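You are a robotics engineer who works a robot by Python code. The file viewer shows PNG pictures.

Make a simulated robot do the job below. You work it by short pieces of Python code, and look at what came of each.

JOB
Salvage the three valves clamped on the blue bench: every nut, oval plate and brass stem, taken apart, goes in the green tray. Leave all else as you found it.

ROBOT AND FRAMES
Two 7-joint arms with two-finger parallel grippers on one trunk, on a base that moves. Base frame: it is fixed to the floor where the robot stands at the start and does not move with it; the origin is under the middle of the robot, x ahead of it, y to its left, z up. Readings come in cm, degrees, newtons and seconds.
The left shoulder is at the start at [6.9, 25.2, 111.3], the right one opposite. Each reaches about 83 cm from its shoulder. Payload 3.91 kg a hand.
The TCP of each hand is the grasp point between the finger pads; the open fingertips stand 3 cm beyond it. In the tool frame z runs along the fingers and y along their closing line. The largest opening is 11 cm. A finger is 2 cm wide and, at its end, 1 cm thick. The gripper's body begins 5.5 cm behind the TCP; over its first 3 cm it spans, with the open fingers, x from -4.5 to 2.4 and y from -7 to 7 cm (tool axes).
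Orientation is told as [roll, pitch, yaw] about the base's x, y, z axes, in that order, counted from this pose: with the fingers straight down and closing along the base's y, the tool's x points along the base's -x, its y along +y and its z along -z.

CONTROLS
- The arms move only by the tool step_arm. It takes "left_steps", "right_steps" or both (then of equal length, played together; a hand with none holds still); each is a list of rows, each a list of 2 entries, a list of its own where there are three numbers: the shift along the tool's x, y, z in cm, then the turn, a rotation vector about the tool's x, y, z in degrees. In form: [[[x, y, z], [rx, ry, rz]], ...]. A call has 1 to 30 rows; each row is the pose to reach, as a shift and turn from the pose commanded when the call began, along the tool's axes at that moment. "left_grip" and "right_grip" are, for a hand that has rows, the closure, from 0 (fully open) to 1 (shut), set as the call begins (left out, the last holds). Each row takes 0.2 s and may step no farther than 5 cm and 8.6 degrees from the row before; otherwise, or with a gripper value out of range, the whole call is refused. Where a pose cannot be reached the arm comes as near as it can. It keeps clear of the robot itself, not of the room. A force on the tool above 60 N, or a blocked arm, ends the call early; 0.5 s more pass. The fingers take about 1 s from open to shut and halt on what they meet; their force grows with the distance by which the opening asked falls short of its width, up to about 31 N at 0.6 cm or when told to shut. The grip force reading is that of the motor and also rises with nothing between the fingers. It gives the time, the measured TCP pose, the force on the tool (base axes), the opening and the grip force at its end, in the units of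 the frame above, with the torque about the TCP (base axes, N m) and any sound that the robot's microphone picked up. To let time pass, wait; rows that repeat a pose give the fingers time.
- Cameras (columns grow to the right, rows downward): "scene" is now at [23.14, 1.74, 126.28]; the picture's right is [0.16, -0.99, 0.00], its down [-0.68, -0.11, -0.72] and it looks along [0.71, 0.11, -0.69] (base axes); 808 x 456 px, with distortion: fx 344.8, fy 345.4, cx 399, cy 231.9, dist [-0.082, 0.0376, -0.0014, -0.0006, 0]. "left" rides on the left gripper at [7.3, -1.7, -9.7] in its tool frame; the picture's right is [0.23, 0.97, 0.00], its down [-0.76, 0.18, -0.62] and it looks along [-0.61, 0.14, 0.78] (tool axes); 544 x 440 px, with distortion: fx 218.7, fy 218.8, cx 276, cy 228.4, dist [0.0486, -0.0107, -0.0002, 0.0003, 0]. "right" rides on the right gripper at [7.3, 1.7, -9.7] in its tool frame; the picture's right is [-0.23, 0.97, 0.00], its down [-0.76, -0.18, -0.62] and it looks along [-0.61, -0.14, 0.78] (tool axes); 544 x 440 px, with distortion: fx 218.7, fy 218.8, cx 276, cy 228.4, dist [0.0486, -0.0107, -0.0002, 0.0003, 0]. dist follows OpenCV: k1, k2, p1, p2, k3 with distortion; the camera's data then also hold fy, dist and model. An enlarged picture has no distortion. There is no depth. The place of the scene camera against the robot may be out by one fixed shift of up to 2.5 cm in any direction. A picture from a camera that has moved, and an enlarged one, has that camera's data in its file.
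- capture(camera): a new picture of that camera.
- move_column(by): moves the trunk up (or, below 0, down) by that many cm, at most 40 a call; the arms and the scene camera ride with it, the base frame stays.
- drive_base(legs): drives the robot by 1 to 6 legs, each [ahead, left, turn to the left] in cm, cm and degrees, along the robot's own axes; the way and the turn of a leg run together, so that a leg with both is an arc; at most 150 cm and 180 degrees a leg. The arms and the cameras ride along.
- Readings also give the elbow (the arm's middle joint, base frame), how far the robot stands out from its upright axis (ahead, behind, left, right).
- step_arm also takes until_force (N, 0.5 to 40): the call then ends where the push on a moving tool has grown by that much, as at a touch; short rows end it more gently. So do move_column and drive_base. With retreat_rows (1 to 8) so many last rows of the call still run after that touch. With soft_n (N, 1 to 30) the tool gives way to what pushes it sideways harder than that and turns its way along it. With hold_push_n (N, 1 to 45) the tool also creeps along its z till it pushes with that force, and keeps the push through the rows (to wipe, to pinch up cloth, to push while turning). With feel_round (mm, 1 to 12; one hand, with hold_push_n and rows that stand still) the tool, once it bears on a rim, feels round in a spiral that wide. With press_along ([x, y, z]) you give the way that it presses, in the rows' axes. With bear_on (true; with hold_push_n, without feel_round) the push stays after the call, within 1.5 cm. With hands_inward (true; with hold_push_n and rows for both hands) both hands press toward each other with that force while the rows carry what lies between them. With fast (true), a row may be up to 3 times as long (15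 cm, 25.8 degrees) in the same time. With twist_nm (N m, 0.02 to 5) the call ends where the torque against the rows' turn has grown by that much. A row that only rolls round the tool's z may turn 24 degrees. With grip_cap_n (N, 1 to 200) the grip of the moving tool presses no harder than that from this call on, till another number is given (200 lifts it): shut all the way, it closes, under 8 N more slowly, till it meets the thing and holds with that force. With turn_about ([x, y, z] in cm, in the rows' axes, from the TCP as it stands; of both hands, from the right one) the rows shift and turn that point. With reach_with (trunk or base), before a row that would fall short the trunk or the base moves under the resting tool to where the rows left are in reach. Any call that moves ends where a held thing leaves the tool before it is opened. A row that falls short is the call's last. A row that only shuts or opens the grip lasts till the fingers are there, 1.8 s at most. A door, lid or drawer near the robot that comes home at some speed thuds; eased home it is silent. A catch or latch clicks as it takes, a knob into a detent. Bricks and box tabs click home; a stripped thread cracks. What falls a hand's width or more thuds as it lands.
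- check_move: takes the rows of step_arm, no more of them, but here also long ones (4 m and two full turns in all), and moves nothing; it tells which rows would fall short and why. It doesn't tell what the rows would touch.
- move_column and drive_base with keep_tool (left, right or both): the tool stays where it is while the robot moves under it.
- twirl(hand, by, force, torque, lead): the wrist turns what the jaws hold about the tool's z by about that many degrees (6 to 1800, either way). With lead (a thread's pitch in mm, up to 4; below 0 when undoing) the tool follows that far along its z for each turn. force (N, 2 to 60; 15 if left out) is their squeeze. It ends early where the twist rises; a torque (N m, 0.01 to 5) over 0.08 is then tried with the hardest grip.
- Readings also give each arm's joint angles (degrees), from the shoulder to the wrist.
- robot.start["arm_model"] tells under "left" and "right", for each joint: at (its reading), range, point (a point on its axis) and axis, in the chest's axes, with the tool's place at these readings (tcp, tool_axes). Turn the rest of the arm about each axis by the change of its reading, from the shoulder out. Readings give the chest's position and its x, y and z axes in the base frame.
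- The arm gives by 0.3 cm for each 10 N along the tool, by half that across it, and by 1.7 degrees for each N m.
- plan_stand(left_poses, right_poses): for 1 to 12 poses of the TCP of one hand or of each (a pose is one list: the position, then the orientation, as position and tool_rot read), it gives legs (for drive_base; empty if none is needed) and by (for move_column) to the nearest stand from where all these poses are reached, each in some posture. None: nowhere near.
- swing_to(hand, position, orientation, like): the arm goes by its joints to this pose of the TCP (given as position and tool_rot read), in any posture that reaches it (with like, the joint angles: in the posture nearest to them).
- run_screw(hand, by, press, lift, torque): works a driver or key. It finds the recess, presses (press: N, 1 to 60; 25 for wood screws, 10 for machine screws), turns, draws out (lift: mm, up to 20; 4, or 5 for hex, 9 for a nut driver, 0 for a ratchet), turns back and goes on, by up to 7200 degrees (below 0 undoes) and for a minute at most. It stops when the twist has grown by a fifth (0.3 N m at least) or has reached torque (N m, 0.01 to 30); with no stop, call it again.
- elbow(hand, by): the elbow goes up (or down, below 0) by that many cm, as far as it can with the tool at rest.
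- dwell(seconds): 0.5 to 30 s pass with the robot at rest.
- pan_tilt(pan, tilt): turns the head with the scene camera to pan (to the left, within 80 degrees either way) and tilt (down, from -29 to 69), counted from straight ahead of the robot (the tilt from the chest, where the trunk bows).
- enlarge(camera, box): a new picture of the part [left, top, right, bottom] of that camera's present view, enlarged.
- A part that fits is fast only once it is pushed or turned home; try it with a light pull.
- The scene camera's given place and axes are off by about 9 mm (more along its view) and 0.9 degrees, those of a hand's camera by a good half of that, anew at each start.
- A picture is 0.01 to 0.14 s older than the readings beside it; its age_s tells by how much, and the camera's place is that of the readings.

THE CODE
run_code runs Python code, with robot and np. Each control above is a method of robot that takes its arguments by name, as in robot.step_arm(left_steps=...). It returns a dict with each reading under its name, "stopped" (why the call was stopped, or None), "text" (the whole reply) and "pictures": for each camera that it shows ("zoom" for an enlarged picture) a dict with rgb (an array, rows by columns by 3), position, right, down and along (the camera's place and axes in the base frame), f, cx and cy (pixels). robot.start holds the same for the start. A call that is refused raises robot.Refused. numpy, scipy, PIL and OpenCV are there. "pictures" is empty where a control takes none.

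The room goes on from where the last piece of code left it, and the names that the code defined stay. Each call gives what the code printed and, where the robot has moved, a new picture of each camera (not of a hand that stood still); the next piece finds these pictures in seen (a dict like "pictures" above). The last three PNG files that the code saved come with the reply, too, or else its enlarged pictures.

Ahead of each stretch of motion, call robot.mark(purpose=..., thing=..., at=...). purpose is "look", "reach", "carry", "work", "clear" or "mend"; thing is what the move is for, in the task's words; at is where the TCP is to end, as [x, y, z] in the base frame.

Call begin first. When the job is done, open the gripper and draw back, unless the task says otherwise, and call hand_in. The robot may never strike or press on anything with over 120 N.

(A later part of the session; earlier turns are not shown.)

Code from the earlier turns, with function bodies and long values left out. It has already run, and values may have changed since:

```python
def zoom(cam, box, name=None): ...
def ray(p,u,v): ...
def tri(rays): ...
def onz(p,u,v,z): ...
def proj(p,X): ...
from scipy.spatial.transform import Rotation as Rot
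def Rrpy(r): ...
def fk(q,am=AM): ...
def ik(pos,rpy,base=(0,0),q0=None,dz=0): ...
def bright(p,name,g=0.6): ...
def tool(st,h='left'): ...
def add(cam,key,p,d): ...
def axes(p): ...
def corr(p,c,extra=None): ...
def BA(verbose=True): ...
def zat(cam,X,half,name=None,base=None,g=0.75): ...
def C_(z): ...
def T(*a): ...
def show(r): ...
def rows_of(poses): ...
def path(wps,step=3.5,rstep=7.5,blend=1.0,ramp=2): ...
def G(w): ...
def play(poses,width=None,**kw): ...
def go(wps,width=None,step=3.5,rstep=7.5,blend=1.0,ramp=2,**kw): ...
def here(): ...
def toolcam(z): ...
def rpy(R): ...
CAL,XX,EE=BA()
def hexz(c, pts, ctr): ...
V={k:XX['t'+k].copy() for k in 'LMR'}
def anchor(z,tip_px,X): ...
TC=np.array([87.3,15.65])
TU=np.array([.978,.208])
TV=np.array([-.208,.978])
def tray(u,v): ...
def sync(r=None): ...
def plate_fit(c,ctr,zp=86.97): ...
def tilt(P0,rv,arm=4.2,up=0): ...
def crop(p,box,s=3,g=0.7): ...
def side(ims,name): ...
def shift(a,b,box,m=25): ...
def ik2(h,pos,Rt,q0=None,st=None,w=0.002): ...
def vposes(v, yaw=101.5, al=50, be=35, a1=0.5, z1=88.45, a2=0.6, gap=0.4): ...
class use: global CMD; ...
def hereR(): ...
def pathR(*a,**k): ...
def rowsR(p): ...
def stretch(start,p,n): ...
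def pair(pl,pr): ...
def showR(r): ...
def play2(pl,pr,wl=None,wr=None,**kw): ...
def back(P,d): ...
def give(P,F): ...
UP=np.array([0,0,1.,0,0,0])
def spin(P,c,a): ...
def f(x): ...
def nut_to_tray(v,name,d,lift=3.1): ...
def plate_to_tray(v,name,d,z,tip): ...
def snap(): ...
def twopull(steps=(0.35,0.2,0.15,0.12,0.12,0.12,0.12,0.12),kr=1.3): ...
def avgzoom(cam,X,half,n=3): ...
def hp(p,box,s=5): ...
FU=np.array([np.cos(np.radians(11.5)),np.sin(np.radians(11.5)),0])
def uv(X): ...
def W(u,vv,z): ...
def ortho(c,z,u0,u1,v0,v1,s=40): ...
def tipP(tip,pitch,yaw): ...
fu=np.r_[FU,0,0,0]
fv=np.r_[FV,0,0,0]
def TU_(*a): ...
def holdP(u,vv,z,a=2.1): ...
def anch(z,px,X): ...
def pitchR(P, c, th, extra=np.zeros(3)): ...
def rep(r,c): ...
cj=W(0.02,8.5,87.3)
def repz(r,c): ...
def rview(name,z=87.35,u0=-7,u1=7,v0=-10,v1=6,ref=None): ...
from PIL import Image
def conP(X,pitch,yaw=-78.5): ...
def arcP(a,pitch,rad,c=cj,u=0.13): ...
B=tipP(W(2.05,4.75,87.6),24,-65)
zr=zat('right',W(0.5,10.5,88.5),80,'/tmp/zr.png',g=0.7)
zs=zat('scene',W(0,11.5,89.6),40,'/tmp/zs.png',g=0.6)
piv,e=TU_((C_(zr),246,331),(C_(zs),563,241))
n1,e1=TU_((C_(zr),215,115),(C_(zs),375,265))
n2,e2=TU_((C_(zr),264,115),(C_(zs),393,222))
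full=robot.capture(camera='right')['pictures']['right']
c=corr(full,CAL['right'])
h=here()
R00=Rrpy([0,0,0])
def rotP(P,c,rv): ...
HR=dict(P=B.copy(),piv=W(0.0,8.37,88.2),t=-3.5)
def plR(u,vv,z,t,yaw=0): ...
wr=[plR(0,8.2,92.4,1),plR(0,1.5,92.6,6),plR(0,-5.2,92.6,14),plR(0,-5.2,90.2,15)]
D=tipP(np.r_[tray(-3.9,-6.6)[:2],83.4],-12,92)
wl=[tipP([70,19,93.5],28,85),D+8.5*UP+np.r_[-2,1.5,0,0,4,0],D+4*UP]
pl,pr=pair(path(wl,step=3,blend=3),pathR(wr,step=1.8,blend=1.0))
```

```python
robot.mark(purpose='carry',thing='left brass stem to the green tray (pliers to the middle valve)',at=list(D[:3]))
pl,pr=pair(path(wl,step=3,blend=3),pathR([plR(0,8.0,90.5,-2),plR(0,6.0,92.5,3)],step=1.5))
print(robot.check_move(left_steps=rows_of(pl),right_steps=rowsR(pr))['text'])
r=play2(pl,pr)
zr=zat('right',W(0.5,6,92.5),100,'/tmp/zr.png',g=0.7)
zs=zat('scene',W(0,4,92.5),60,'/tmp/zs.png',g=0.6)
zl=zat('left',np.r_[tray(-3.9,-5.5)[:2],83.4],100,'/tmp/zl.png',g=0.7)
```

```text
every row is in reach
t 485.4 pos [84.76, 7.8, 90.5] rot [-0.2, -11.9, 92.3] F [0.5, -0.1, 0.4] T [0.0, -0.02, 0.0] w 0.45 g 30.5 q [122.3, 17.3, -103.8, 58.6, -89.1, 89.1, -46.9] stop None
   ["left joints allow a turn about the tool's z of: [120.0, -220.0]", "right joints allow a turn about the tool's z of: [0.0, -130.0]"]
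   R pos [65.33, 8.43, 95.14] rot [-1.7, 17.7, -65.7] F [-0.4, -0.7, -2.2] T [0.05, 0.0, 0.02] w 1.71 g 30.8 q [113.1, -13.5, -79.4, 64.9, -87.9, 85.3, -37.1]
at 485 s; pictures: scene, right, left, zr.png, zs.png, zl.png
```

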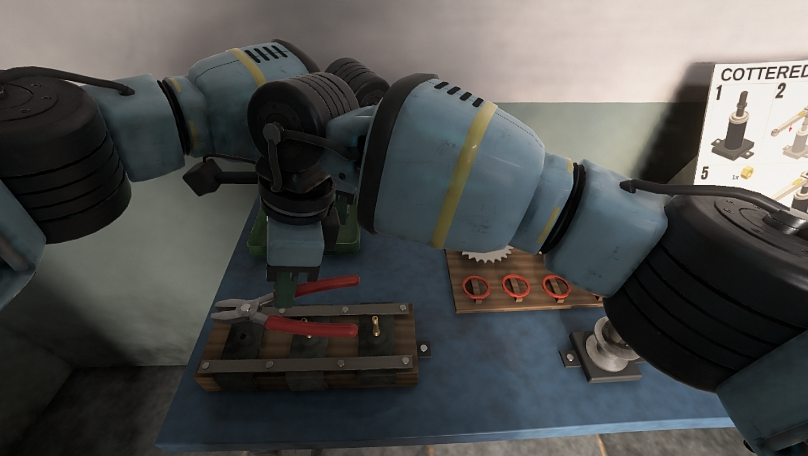

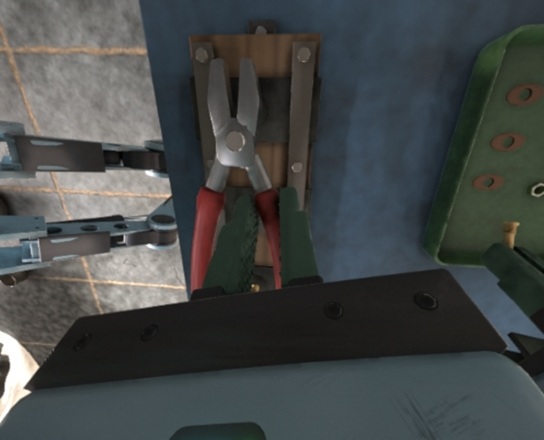

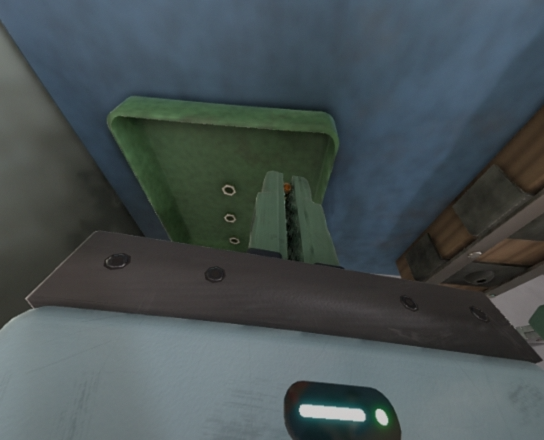

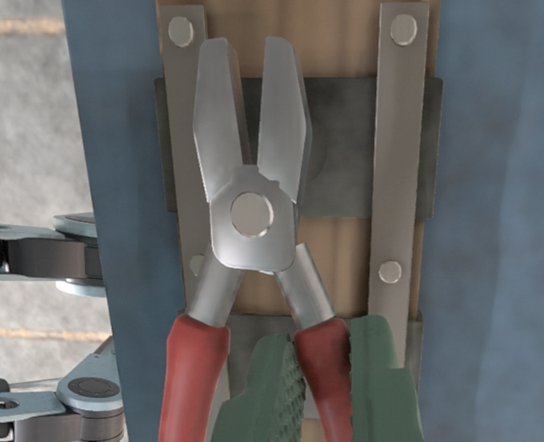

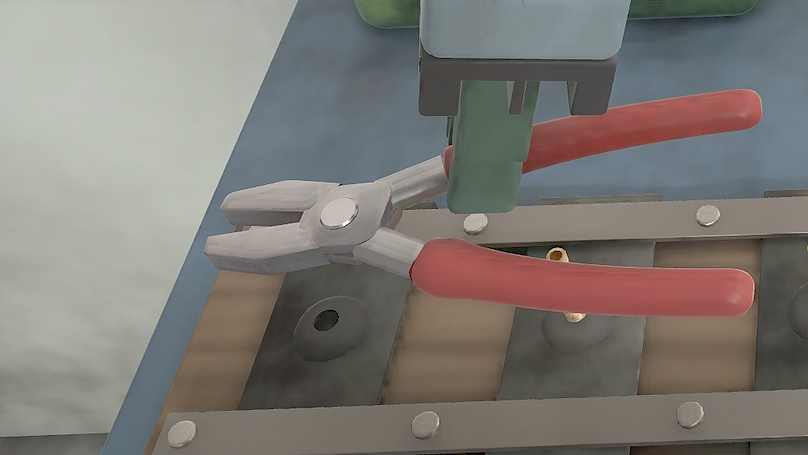

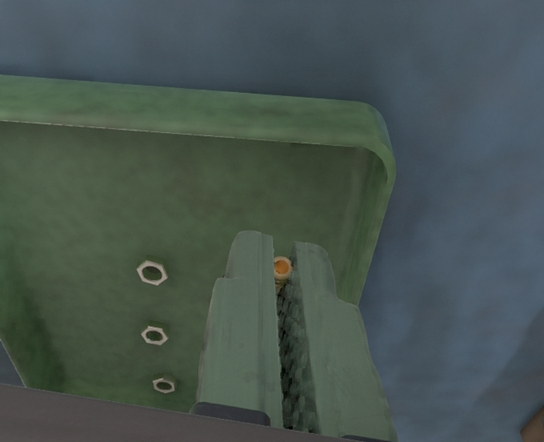

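```python
def tuv(X): return np.round([(X[:2]-TC)@TU,(X[:2]-TC)@TV],2)
cl=C_(zl)
for px in [(100,130),(330,143),(387,200),(362,290)]: print(tuv(onz(cl,*px,85.0)))
ok=tuv(onz(cl,330,143,85.0))[1]<-8.4 and tuv(onz(cl,362,290,85.0))[0]<-6.2
print(ok)
if ok:
    pl,pr=pair(path([D],step=0.8),pathR(wr[1:],step=1.8,blend=1.0))
    r=play2(pl,pr)
    zr=zat('right',W(0,-1.5,89.5),60,'/tmp/zr.png',g=0.7)
    zs=zat('scene',W(0,-3,89.5),45,'/tmp/zs.png',g=0.6)
    zt=zat('right',np.r_[tray(-3.9,-5.5)[:2],83.4],45,'/tmp/zt.png',g=0.6)
```

```text
[ 1.25 -9.05]
[-5.31 -9.16]
[-7.36 -7.5 ]
[-7.39 -3.75]
True
t 487.7 pos [84.75, 7.73, 86.59] rot [-0.3, -12.0, 92.3] F [-0.5, 0.0, 4.5] T [0.14, 0.05, 0.02] w 0.45 g 31.1 q [118.8, 16.5, -104.6, 56.9, -90.8, 85.9, -46.9] stop None
   ["left joints allow a turn about the tool's z of: [120.0, -220.0]", "right joints allow a turn about the tool's z of: [30.0, -130.0]"]
   R pos [67.41, -2.01, 93.72] rot [-4.4, 6.1, -66.0] F [-0.5, -0.7, -2.2] T [0.02, -0.02, 0.01] w 1.71 g 31.0 q [114.6, -1.6, -83.4, 76.6, -88.2, 93.3, -36.1]
at 488 s; pictures: scene, right, left, zr.png, zs.png, zt.png
```

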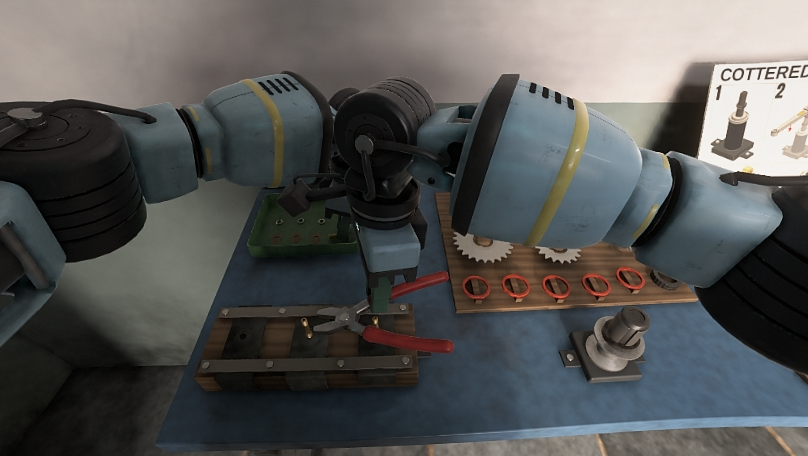

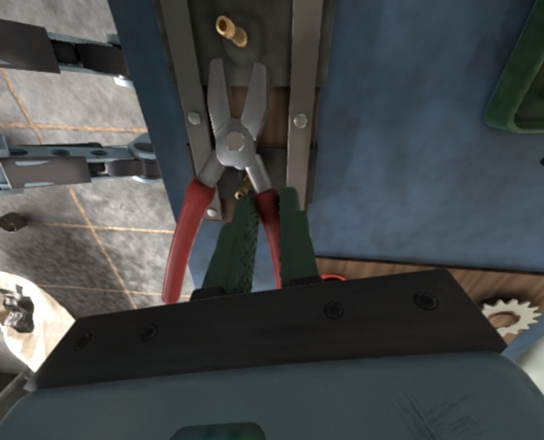

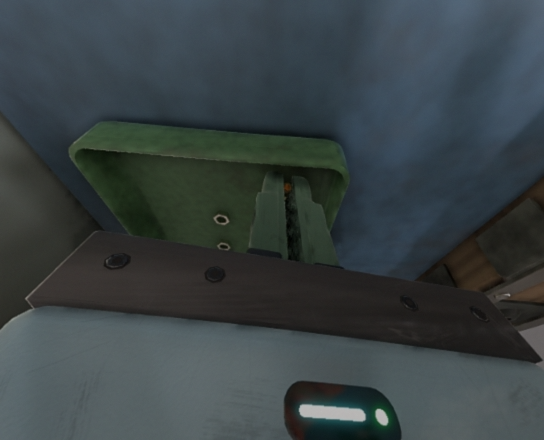

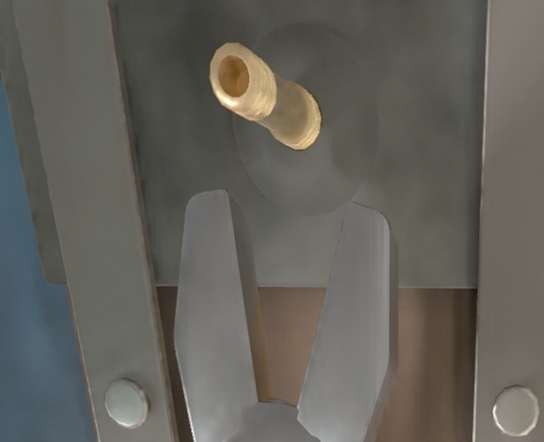

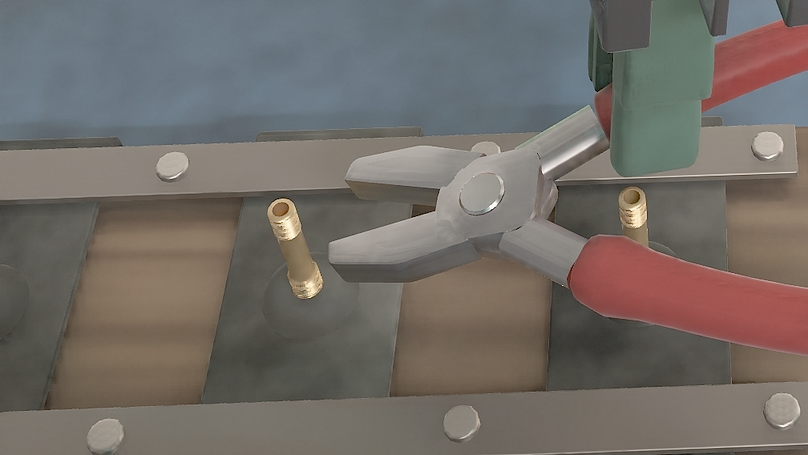

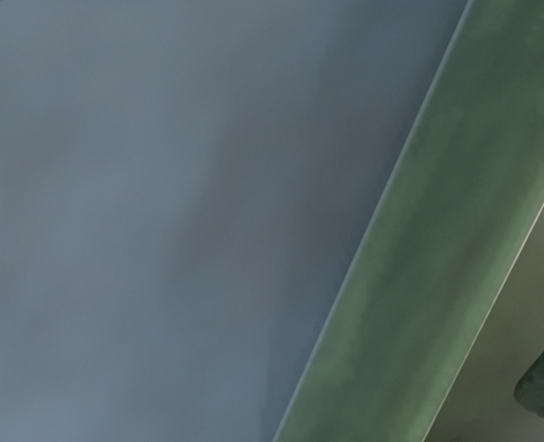

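```python
print(TU_((C_(zr),228,192),(C_(zs),331,243)),TU_((C_(zr),350,204),(C_(zs),345,179)),'M tip',TU_((C_(zr),233,76),(C_(zs),280,210)))
robot.mark(purpose='clear',thing='left brass stem in the green tray',at=list((D+7*UP)[:3]))
r=play2([D,D],None,wl=1.8)
r=go([back(D,3)+1*UP,D+8*UP+np.r_[-2,3,0,0,8,0]],step=2.5)
zs2=zat('scene',W(0,-9,91),60,'/tmp/zs.png',g=0.6)
full=robot.capture(camera='right')['pictures']['right'];c=corr(full,CAL['right'])
zl=zat('left',np.r_[tray(-3.9,-5.5)[:2],83.4],70,'/tmp/zl.png',g=0.7)
```

```text
(array([-0.57, -1.21, 89.64]), array([0.03, 0.03])) (array([ 1.17, -1.34, 89.73]), array([0.04, 0.04])) M tip (array([-0.12, -0.08, 90.44]), array([0.05, 0.05]))
t 489.1 pos [84.76, 7.73, 86.59] rot [-0.2, -12.1, 92.3] F [-0.9, -0.7, 0.5] T [0.01, 0.0, 0.0] w 1.88 g 0.1 q [118.8, 16.5, -104.7, 56.9, -90.8, 86.0, -46.8] stop None
   ["left joints allow a turn about the tool's z of: [120.0, -220.0]"]
   R pos [67.55, -1.88, 93.69] rot [-4.4, 6.1, -66.0] F [0.3, -0.5, -2.3] T [0.02, -0.08, -0.01] w 1.71 g 30.4 q [114.6, -1.6, -83.4, 76.5, -88.2, 93.3, -36.2]
t 490.8 pos [82.69, 10.83, 94.45] rot [-0.5, -4.0, 92.3] F [0.3, -0.5, 0.1] T [-0.01, 0.02, 0.01] w 1.88 g 0.0 q [125.2, 28.7, -99.1, 70.5, -85.7, 88.9, -46.4] stop None
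   ["left joints allow a turn about the tool's z of: [120.0, -220.0]"]
at 491 s; pictures: scene, left, zs.png, zl.png
```

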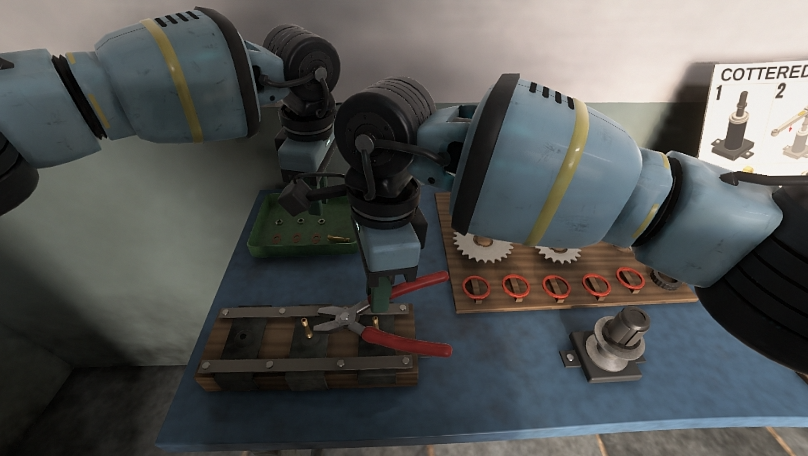

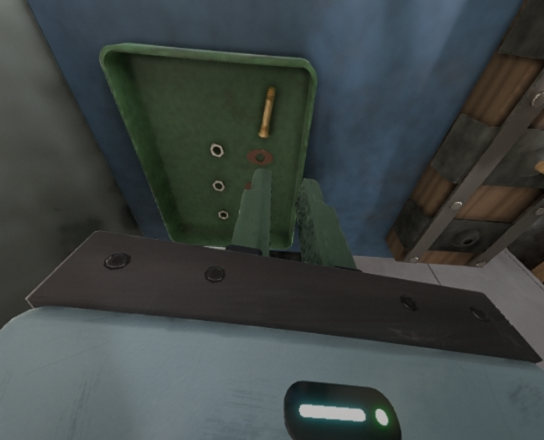

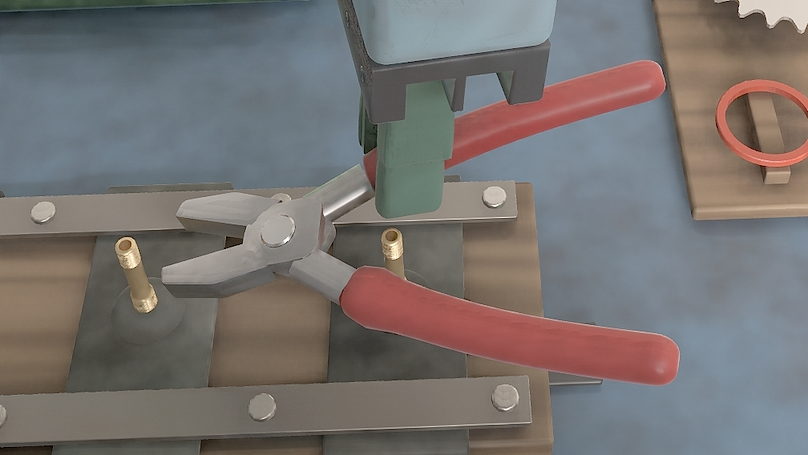

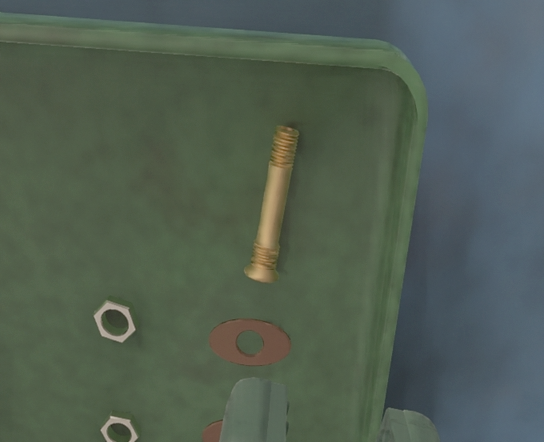

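```python
def plview(name,P=None,dz=0.5,u0=-7,u1=7,v0=-10,v1=5,s=55):
    # right camera's view rectified on the pliers' own plane, origin at the pivot
    full=robot.capture(camera='right')['pictures']['right'];c=dict(corr(full,CAL['right']))
    P0=plR(0,0,90,0);R0=Rrpy(P0[3:]);Rn=Rrpy(np.array(r['right_tool_rot']));pn=np.array(r['right_position'])
    Q=R0@Rn.T
    c['position']=P0[:3]+Q@(np.array(c['position'])-pn)
    for k in ('right','down','along'): c[k]=Q@np.array(c[k])
    Image.fromarray(ortho(c,90+dz,u0,u1,v0,v1,s)).save(name)
plview('/tmp/rv.png',v0=-13,u0=-8,u1=5)
zr=zat('right',W(0,-1.5,89.5),60,'/tmp/zr.png',g=0.7)
zs=zat('scene',W(0,-3,89.5),45,'/tmp/zs.png',g=0.6)
```

```text
at 491 s; pictures: rv.png, zr.png, zs.png
```

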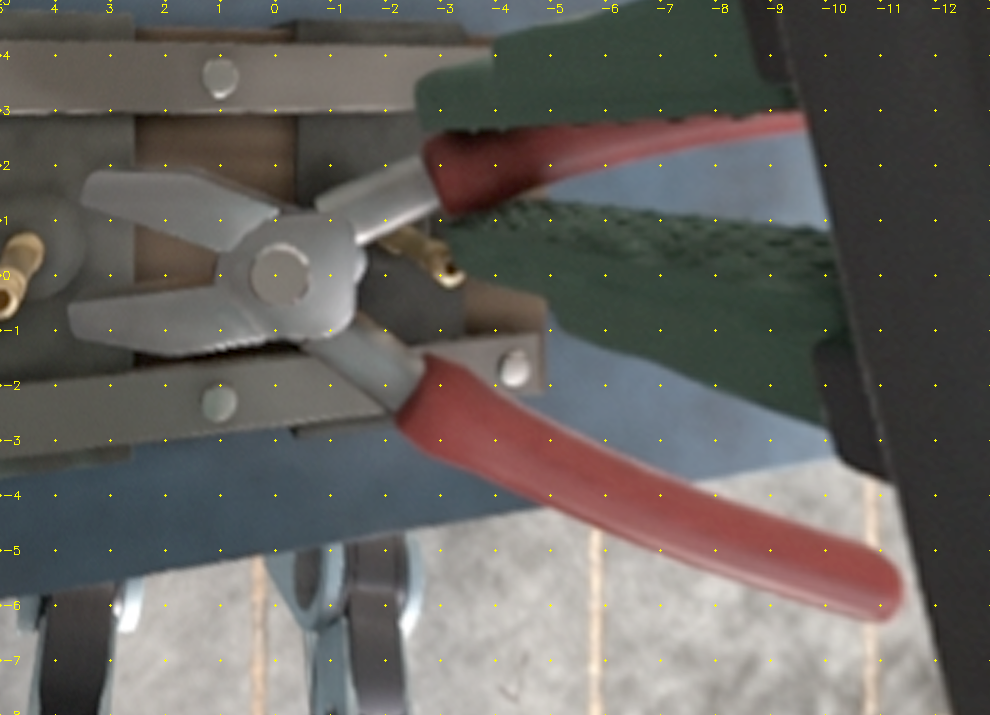

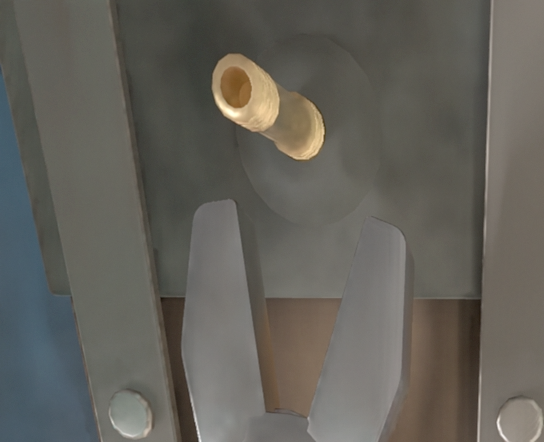

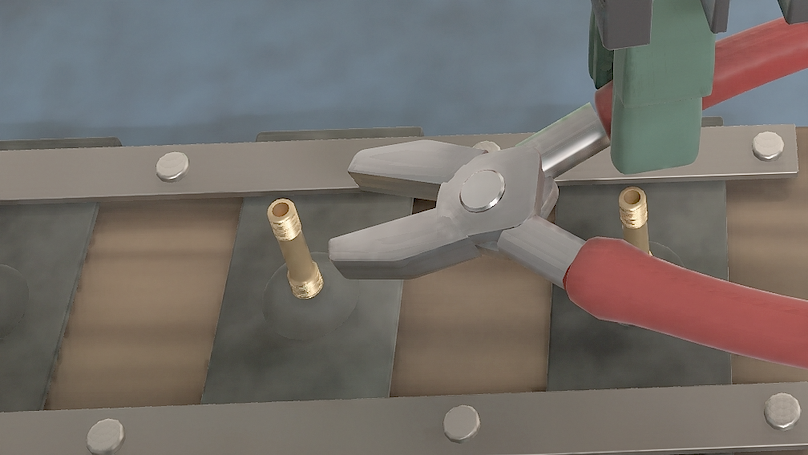

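```python
v=V['M'];cj=W(0.0,0.0,87.3)
PM=vposes(v,80,al=50,a1=0.8,z1=89.9)[0];WM=back(PM,4)+1.5*UP
wr=[plR(-0.03,-2.4,89.7,14,4.5),plR(-0.03,-2.1,88.1,3,9.5)]
robot.mark(purpose='carry',thing='pliers round the middle brass stem',at=list(wr[-1][:3]))
pl,pr=pair(path([np.r_[73,15,96,0,28,85],WM],step=3,blend=4),pathR(wr,step=0.7,rstep=3,blend=0.5))
print(len(pl),robot.check_move(left_steps=rows_of(pl),right_steps=rowsR(pr))['text'])
r=play2(pl,pr,wl=2.5)
zr=zat('right',W(0,-1.0,88.5),60,'/tmp/zr.png',g=0.7)
zs=zat('scene',W(0,-1.5,88.5),30,'/tmp/zs.png',g=0.6)
z2=zat('scene',W(0,-6,88.2),50)
Image.fromarray(ortho(C_(z2),88.6,-8,8,-16,4,45)).save('/tmp/sv.png')
```

```text
11 every row is in reach
t 493.4 pos [64.17, 11.65, 95.1] rot [-0.3, 49.9, 80.1] F [-0.6, -0.3, -0.3] T [0.02, 0.01, 0.02] w 2.45 g 0.0 q [105.7, 68.8, -82.4, 110.3, -49.8, 64.5, -70.2] stop None
   ["left joints allow a turn about the tool's z of: [100.0, -260.0]", "right joints allow a turn about the tool's z of: [220.0, -120.0]"]
   R pos [67.53, 1.14, 90.78] rot [-1.8, 17.7, -56.4] F [-0.7, 1.5, -1.7] T [0.04, -0.03, 0.02] w 1.71 g 31.0 q [108.3, -2.5, -81.2, 72.4, -87.8, 85.6, -50.4]
at 493 s; pictures: scene, right, left, zr.png, zs.png, sv.png
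```

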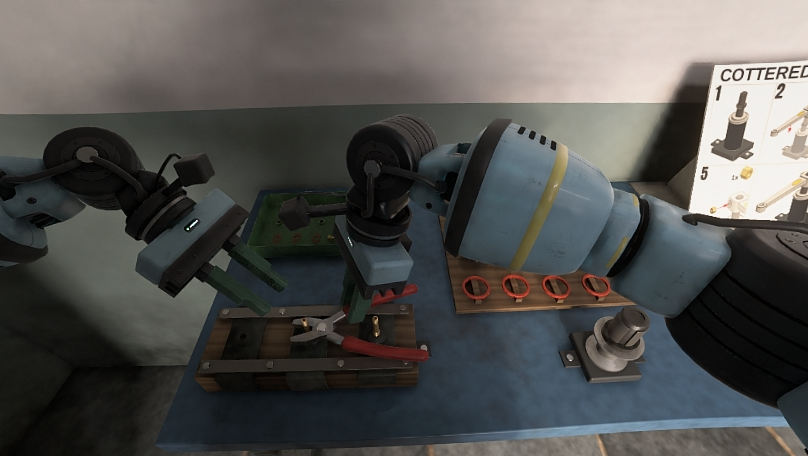

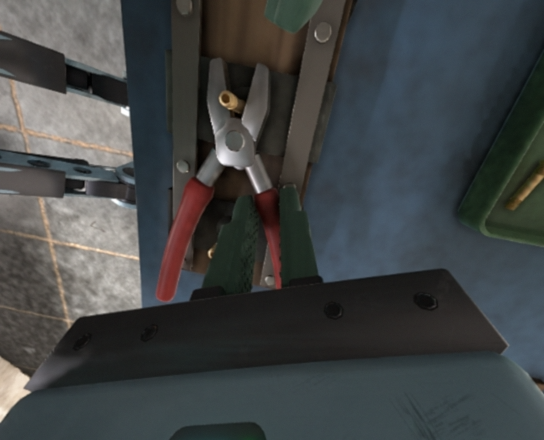

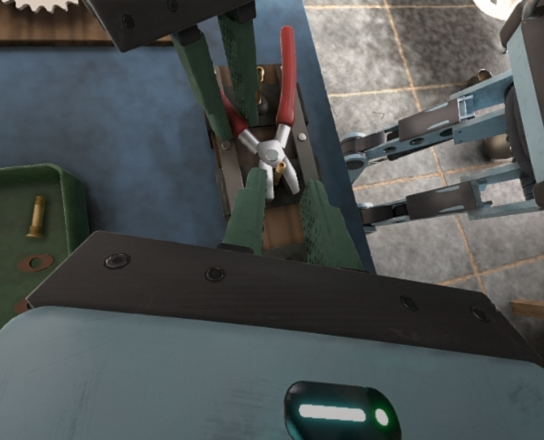

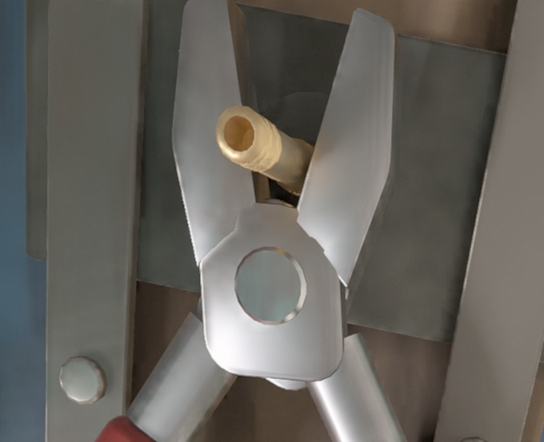

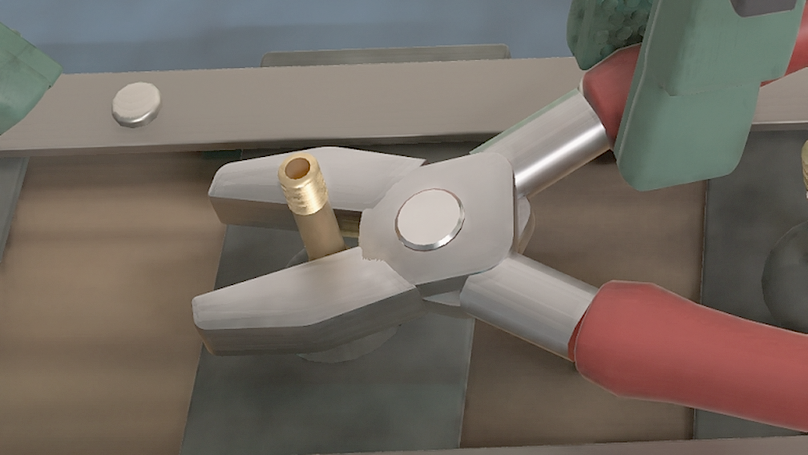

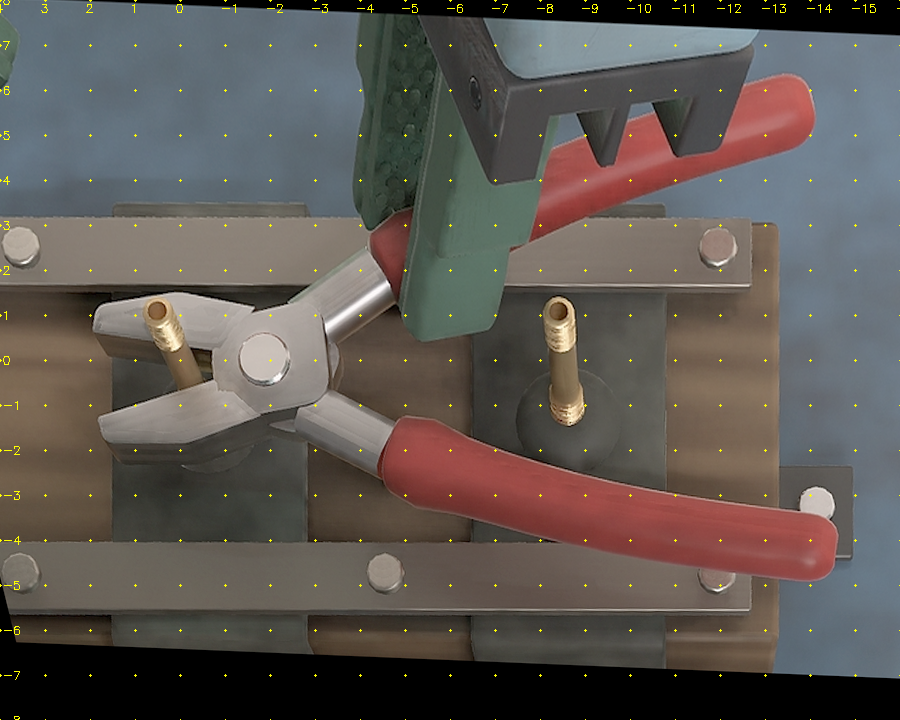

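```python
a,_=TU_((C_(zr),271,285),(C_(zs),430,217));b,_=TU_((C_(zr),238,131),(C_(zs),297,168));print(a,b,a-b)
u_=-0.03-(a-b)[0]*0.7;v_=-2.1+(-1.78-(a-b)[1]);print(u_,v_)
r=play2(None,pathR([plR(u_,v_,87.38,-0.4,9.5)],step=0.35,rstep=1.5,ramp=1),until_force=6)
if not r['stopped']:
    robot.mark(purpose='work',thing='pliers (narrow the handles)',at=list(plR(u_,v_,87.4,-0.4,1.5)[:3]))
    r=play2(None,[plR(u_,v_,87.41,-0.4,y) for y in [8.7,7,5,3,1.8,1.3]],until_force=6)
zs=zat('scene',W(0,-1.5,88),30,'/tmp/zs.png',g=0.6)
zl=zat('left',W(0,-1.5,87.8),40,'/tmp/zl.png',g=0.7)
z2=zat('scene',W(0,-6,87.4),50)
Image.fromarray(ortho(C_(z2),87.4,-8,8,-16,4,45)).save('/tmp/sv.png')
```

```text
[ 0.1  -1.91 88.54] [-0.03 -0.08 90.35] [ 0.13 -1.83 -1.81]
-0.1207720765698074 -2.0539214320908066
t 494.4 pos [64.19, 11.65, 95.1] rot [-0.2, 49.9, 80.1] F [0.3, 0.0, -0.1] T [0.05, -0.02, 0.01] w 2.45 g 0.1 q [105.8, 68.7, -82.4, 110.2, -49.8, 64.6, -70.2] stop None
   ["right joints allow a turn about the tool's z of: [220.0, -120.0]"]
   R pos [67.47, 0.87, 89.87] rot [-0.7, 20.8, -55.9] F [2.3, 0.6, 1.2] T [-0.1, 0.08, -0.1] w 1.71 g 30.9 q [106.4, -0.8, -80.4, 73.7, -87.7, 83.4, -51.8]
t 495.8 pos [64.17, 11.66, 95.1] rot [-0.2, 49.9, 80.1] F [-0.4, -0.8, 0.0] T [0.0, -0.04, -0.02] w 2.45 g 0.0 q [105.8, 68.7, -82.4, 110.2, -49.8, 64.6, -70.2] stop None
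   ["right joints allow a turn about the tool's z of: [210.0, -130.0]"]
   R pos [67.0, 0.46, 89.79] rot [-0.9, 21.3, -63.7] F [-0.7, 0.9, 0.6] T [0.0, 0.09, 0.05] w 1.71 g 31.8 q [105.7, 1.9, -80.5, 78.8, -89.5, 80.8, -41.9]
at 496 s; pictures: scene, right, zs.png, zl.png, sv.png
```

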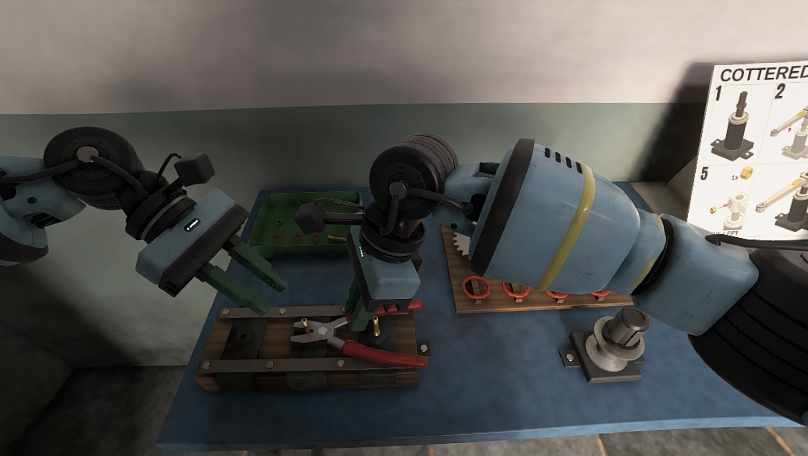

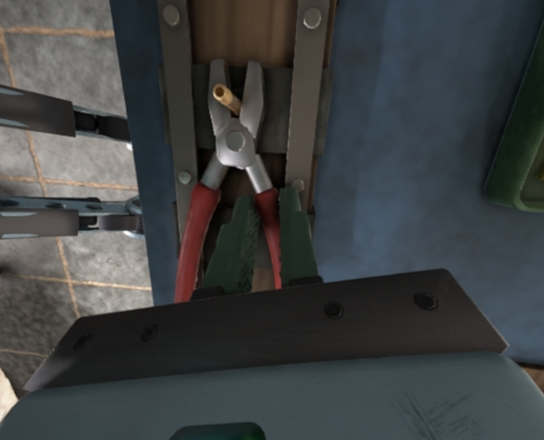

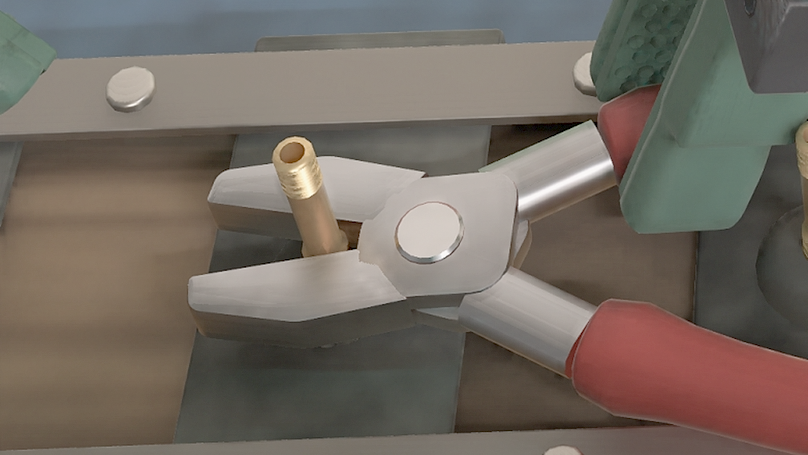

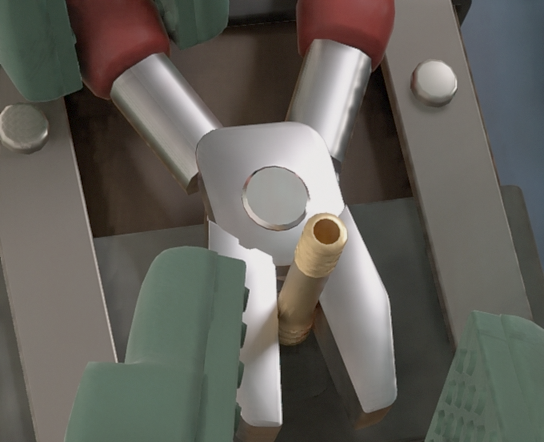

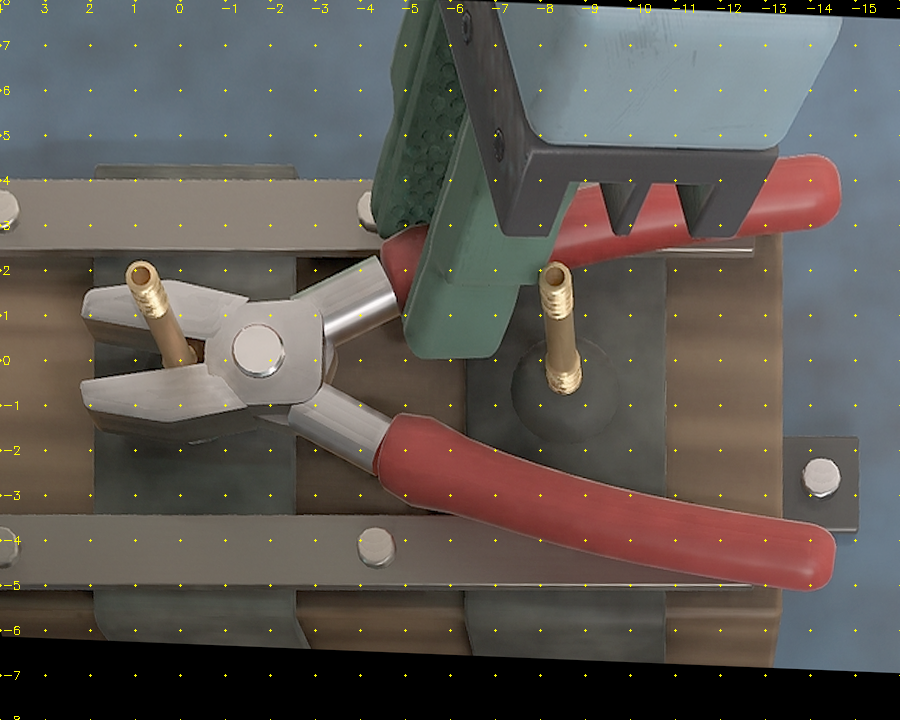

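```python
S=tipP(W(-0.15,-12.95,87.25),40,-78.5)
robot.mark(purpose='reach',thing='pliers handles',at=list(S[:3]))
h=hereR()
r=play2(None,[h,h],wr=2.6)
r=play2(None,pathR([h+4.3*UP],step=2.2,ramp=1))
r=play2(None,pathR([tipP(W(0.5,-9.0,91.5),30,-73),S+2.0*UP],step=1.8,rstep=4,ramp=1,blend=2),wr=11)
rview('/tmp/rv.png',v0=-17,v1=1)
zl=zat('left',W(0,-1.0,87.8),30,'/tmp/zl.png',g=0.7)
```

```text
t 496.6 pos [64.18, 11.6, 95.13] rot [-0.1, 49.7, 80.3] F [-0.7, -0.3, -0.2] T [-0.01, 0.0, 0.04] w 2.45 g 0.0 q [105.8, 68.7, -82.4, 110.3, -49.9, 64.5, -70.0] stop None
   ["right joints allow a turn about the tool's z of: [210.0, -130.0]"]
   R pos [67.04, 0.5, 89.73] rot [-0.8, 21.1, -63.8] F [4.4, 2.2, 1.8] T [-0.05, 0.02, 0.03] w 2.52 g 0.1 q [105.8, 1.8, -80.6, 78.7, -89.8, 80.8, -41.7]
t 497.7 pos [64.1, 11.61, 95.12] rot [-0.2, 49.7, 80.2] F [0.0, 0.2, 0.0] T [-0.01, 0.0, 0.0] w 2.45 g 0.1 q [105.8, 68.7, -82.4, 110.3, -49.9, 64.5, -70.0] stop None
   ["right joints allow a turn about the tool's z of: [210.0, -130.0]"]
   R pos [66.89, 0.38, 94.0] rot [-0.9, 21.1, -63.8] F [-0.2, 0.7, -0.8] T [0.0, 0.01, 0.02] w 2.6 g 0.0 q [109.4, 1.6, -78.0, 79.5, -86.9, 84.1, -39.9]
t 499.8 pos [64.1, 11.62, 95.12] rot [-0.2, 49.7, 80.2] F [0.3, -0.1, 0.2] T [0.0, 0.0, -0.03] w 2.45 g 0.1 q [105.8, 68.7, -82.4, 110.3, -49.9, 64.5, -70.0] stop None
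   ["right joints allow a turn about the tool's z of: [200.0, -140.0]"]
   R pos [66.22, -8.14, 91.41] rot [0.1, 40.0, -78.5] F [-0.3, 1.2, -0.2] T [0.0, 0.0, 0.02] w 10.98 g 0.0 q [95.5, 25.0, -71.2, 101.7, -88.3, 67.6, -32.3]
at 500 s; pictures: scene, right, rv.png, zl.png
```

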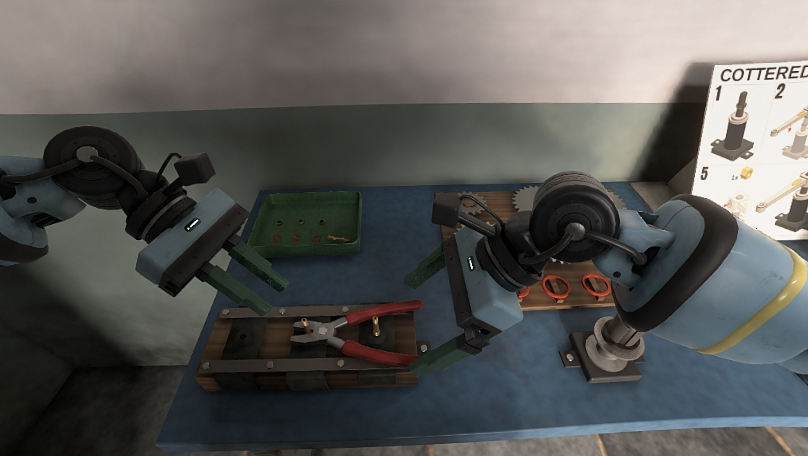

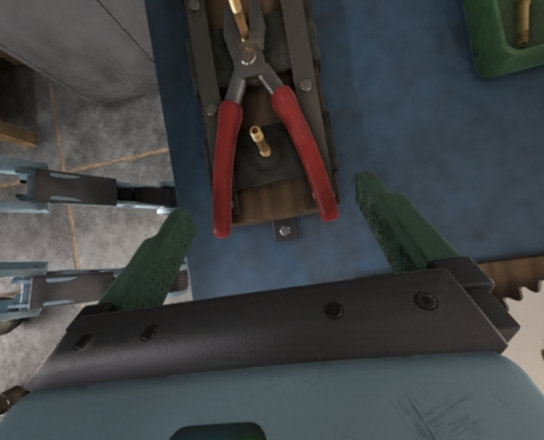

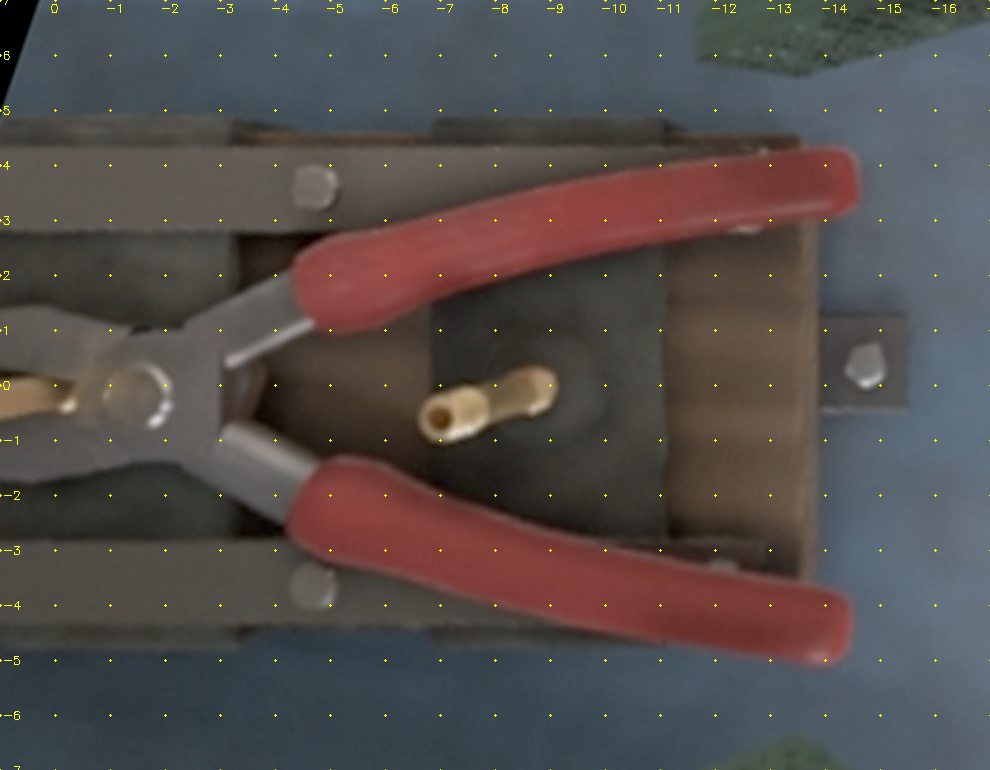

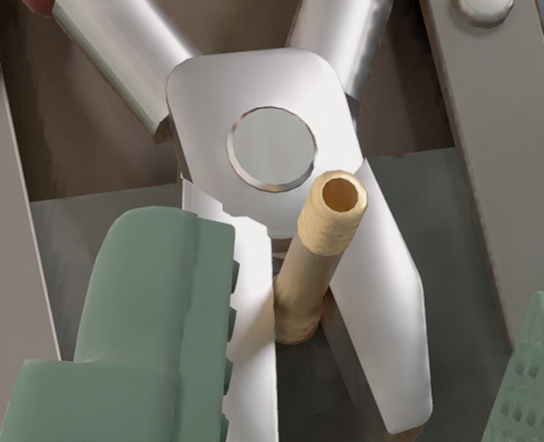

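```python
S=tipP(W(-0.17,-12.75,87.28),40,-78.5)
r=play2(None,pathR([S],step=1.0,ramp=1),until_force=6)
if not r['stopped']:
    robot.mark(purpose='work',thing='lever the middle brass stem loose with the pliers',at=list(pitchR(S,cj,22)[:3]))
    r=play2(None,[S,S,S],wr=0);rep(r,cj)
    if 7.5<r['right_width']<9.6:
        r=play2(None,[pitchR(S,cj,t) for t in [1.5,4,7,10,13,16,18.5,20.5,22]]);rep(r,cj)
zl=zat('left',W(0,0,87.8),28,'/tmp/zl.png')
zs=zat('scene',W(0,-0.5,87.8),25,'/tmp/zs.png')
```

```text
t 500.9 pos [64.1, 11.61, 95.12] rot [-0.2, 49.7, 80.2] F [0.9, 0.2, 0.1] T [-0.01, 0.02, 0.0] w 2.45 g 0.1 q [105.8, 68.7, -82.4, 110.3, -49.9, 64.5, -70.0] stop None
   ["right joints allow a turn about the tool's z of: [200.0, -130.0]"]
   R pos [66.13, -7.97, 89.53] rot [0.1, 40.0, -78.5] F [-0.1, 0.1, 0.2] T [0.0, 0.0, -0.02] w 10.98 g 0.2 q [93.8, 24.7, -72.1, 100.9, -89.7, 66.3, -33.5]
t 502.4 pos [64.1, 11.56, 95.13] rot [-0.2, 49.6, 80.2] F [-0.1, -0.3, 0.0] T [-0.04, -0.03, 0.01] w 2.45 g 0.1 q [105.8, 68.7, -82.4, 110.3, -49.9, 64.5, -70.0] stop None
   ["right joints allow a turn about the tool's z of: [200.0, -130.0]"]
   R pos [66.15, -8.08, 89.48] rot [0.0, 39.7, -78.3] F [0.6, -5.1, 0.8] T [-0.07, 0.02, 0.07] w 8.47 g 29.8 q [93.9, 24.9, -72.2, 101.0, -89.6, 66.6, -33.6]
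      Fuvz [-0.43 -5.12  0.8 ] M about jaws -0.07
t 504.7 pos [64.19, 11.6, 95.17] rot [-0.2, 49.6, 80.2] F [-0.1, -0.3, 0.4] T [0.01, -0.03, 0.02] w 2.45 g 0.2 q [105.8, 68.7, -82.4, 110.3, -49.9, 64.5, -70.0] stop None
   ["right joints allow a turn about the tool's z of: [190.0, -150.0]", 'heard: pop']
   R pos [65.81, -6.37, 94.92] rot [-0.3, 17.7, -78.2] F [0.2, -8.7, 0.9] T [-0.24, 0.1, 0.18] w 8.23 g 28.3 q [109.5, 13.7, -77.4, 96.9, -91.2, 84.8, -19.9]
      Fuvz [-1.54 -8.57  0.9 ] M about jaws 0.32
at 505 s; pictures: scene, right, zl.png, zs.png
```

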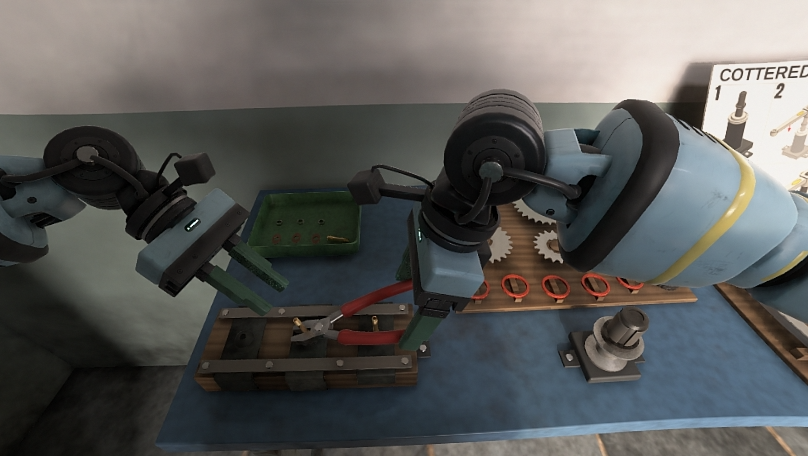

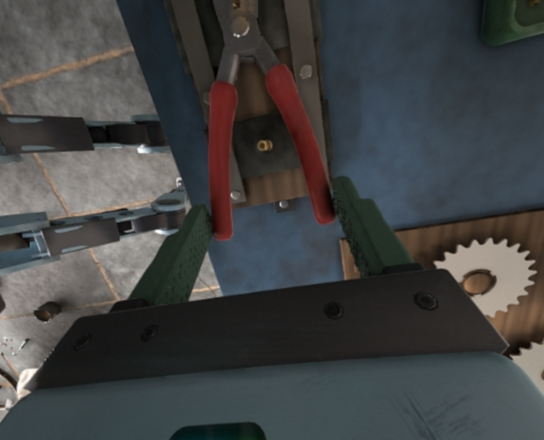

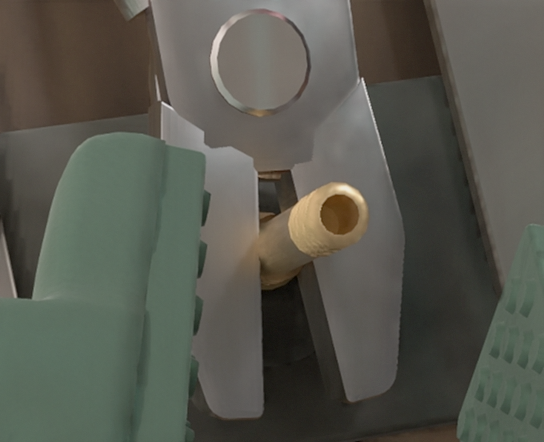

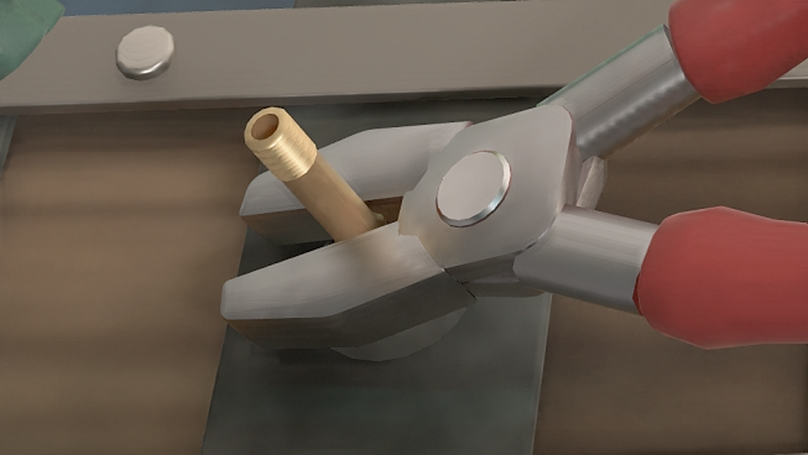

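```python
ct=Rrpy(S[3:]).T@(W(-0.17,-13.9,87.33)-S[:3]);print(ct)
h=hereR();X0=h[:3]+Rrpy(h[3:])@ct
rad=np.linalg.norm(X0-cj);a0=np.degrees(np.arcsin((X0[2]-cj[2])/rad));print(rad,a0)
ks=[0.1,0.28,0.5,0.72,0.9,1.0]
ps=[arcP(a0+(0.4-a0)*k,18+8*k,rad+0.25*k,c=cj,u=-0.17) for k in ks]
robot.mark(purpose='carry',thing='pliers with the loose middle stem, down on the block',at=list(ps[-1][:3]))
pl,pr=pair(path([back(PM,2.4)+0.3*UP],step=0.8),ps)
r=play2(pl,pr);rep(r,cj)
r=play2(None,[ps[-1]]*2,wr=9.6)
zl=zat('left',W(0,-0.5,88.5),35,'/tmp/zl.png',g=0.6)
zs=zat('scene',W(0,-1,88.3),25,'/tmp/zs.png',g=0.6)
rview('/tmp/rv.png',v0=-17,v1=1)
```

```text
[-0.85 -0.    2.22]
13.901071901116111 22.12191791811625
t 507.1 pos [63.94, 10.44, 92.75] rot [-0.2, 49.6, 80.2] F [0.2, -0.5, -0.6] T [0.0, 0.01, 0.03] w 2.45 g 0.2 q [103.2, 67.4, -83.4, 111.0, -51.9, 61.3, -70.4] stop None
   ["left joints allow a turn about the tool's z of: [100.0, -270.0]", "right joints allow a turn about the tool's z of: [200.0, -140.0]"]
   R pos [66.04, -7.82, 89.77] rot [-0.2, 25.6, -78.6] F [-0.4, -5.7, -2.0] T [-0.13, -0.06, -0.04] w 8.0 g 28.2 q [101.2, 19.8, -77.3, 99.6, -94.1, 75.8, -25.2]
      Fuvz [-1.53 -5.51 -2.  ] M about jaws 0.29
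t 509.2 pos [63.94, 10.48, 92.76] rot [-0.2, 49.7, 80.2] F [-0.2, 0.6, 0.3] T [0.0, -0.03, 0.0] w 2.45 g 0.1 q [103.2, 67.3, -83.4, 111.0, -51.9, 61.3, -70.3] stop None
   ["right joints allow a turn about the tool's z of: [200.0, -140.0]"]
   R pos [66.12, -7.85, 89.69] rot [-0.2, 25.5, -78.6] F [0.9, 0.6, -0.3] T [0.05, -0.01, 0.01] w 9.63 g 0.0 q [101.2, 19.9, -77.4, 99.8, -94.2, 75.9, -25.0]
at 509 s; pictures: scene, right, left, zl.png, zs.png, rv.png
```

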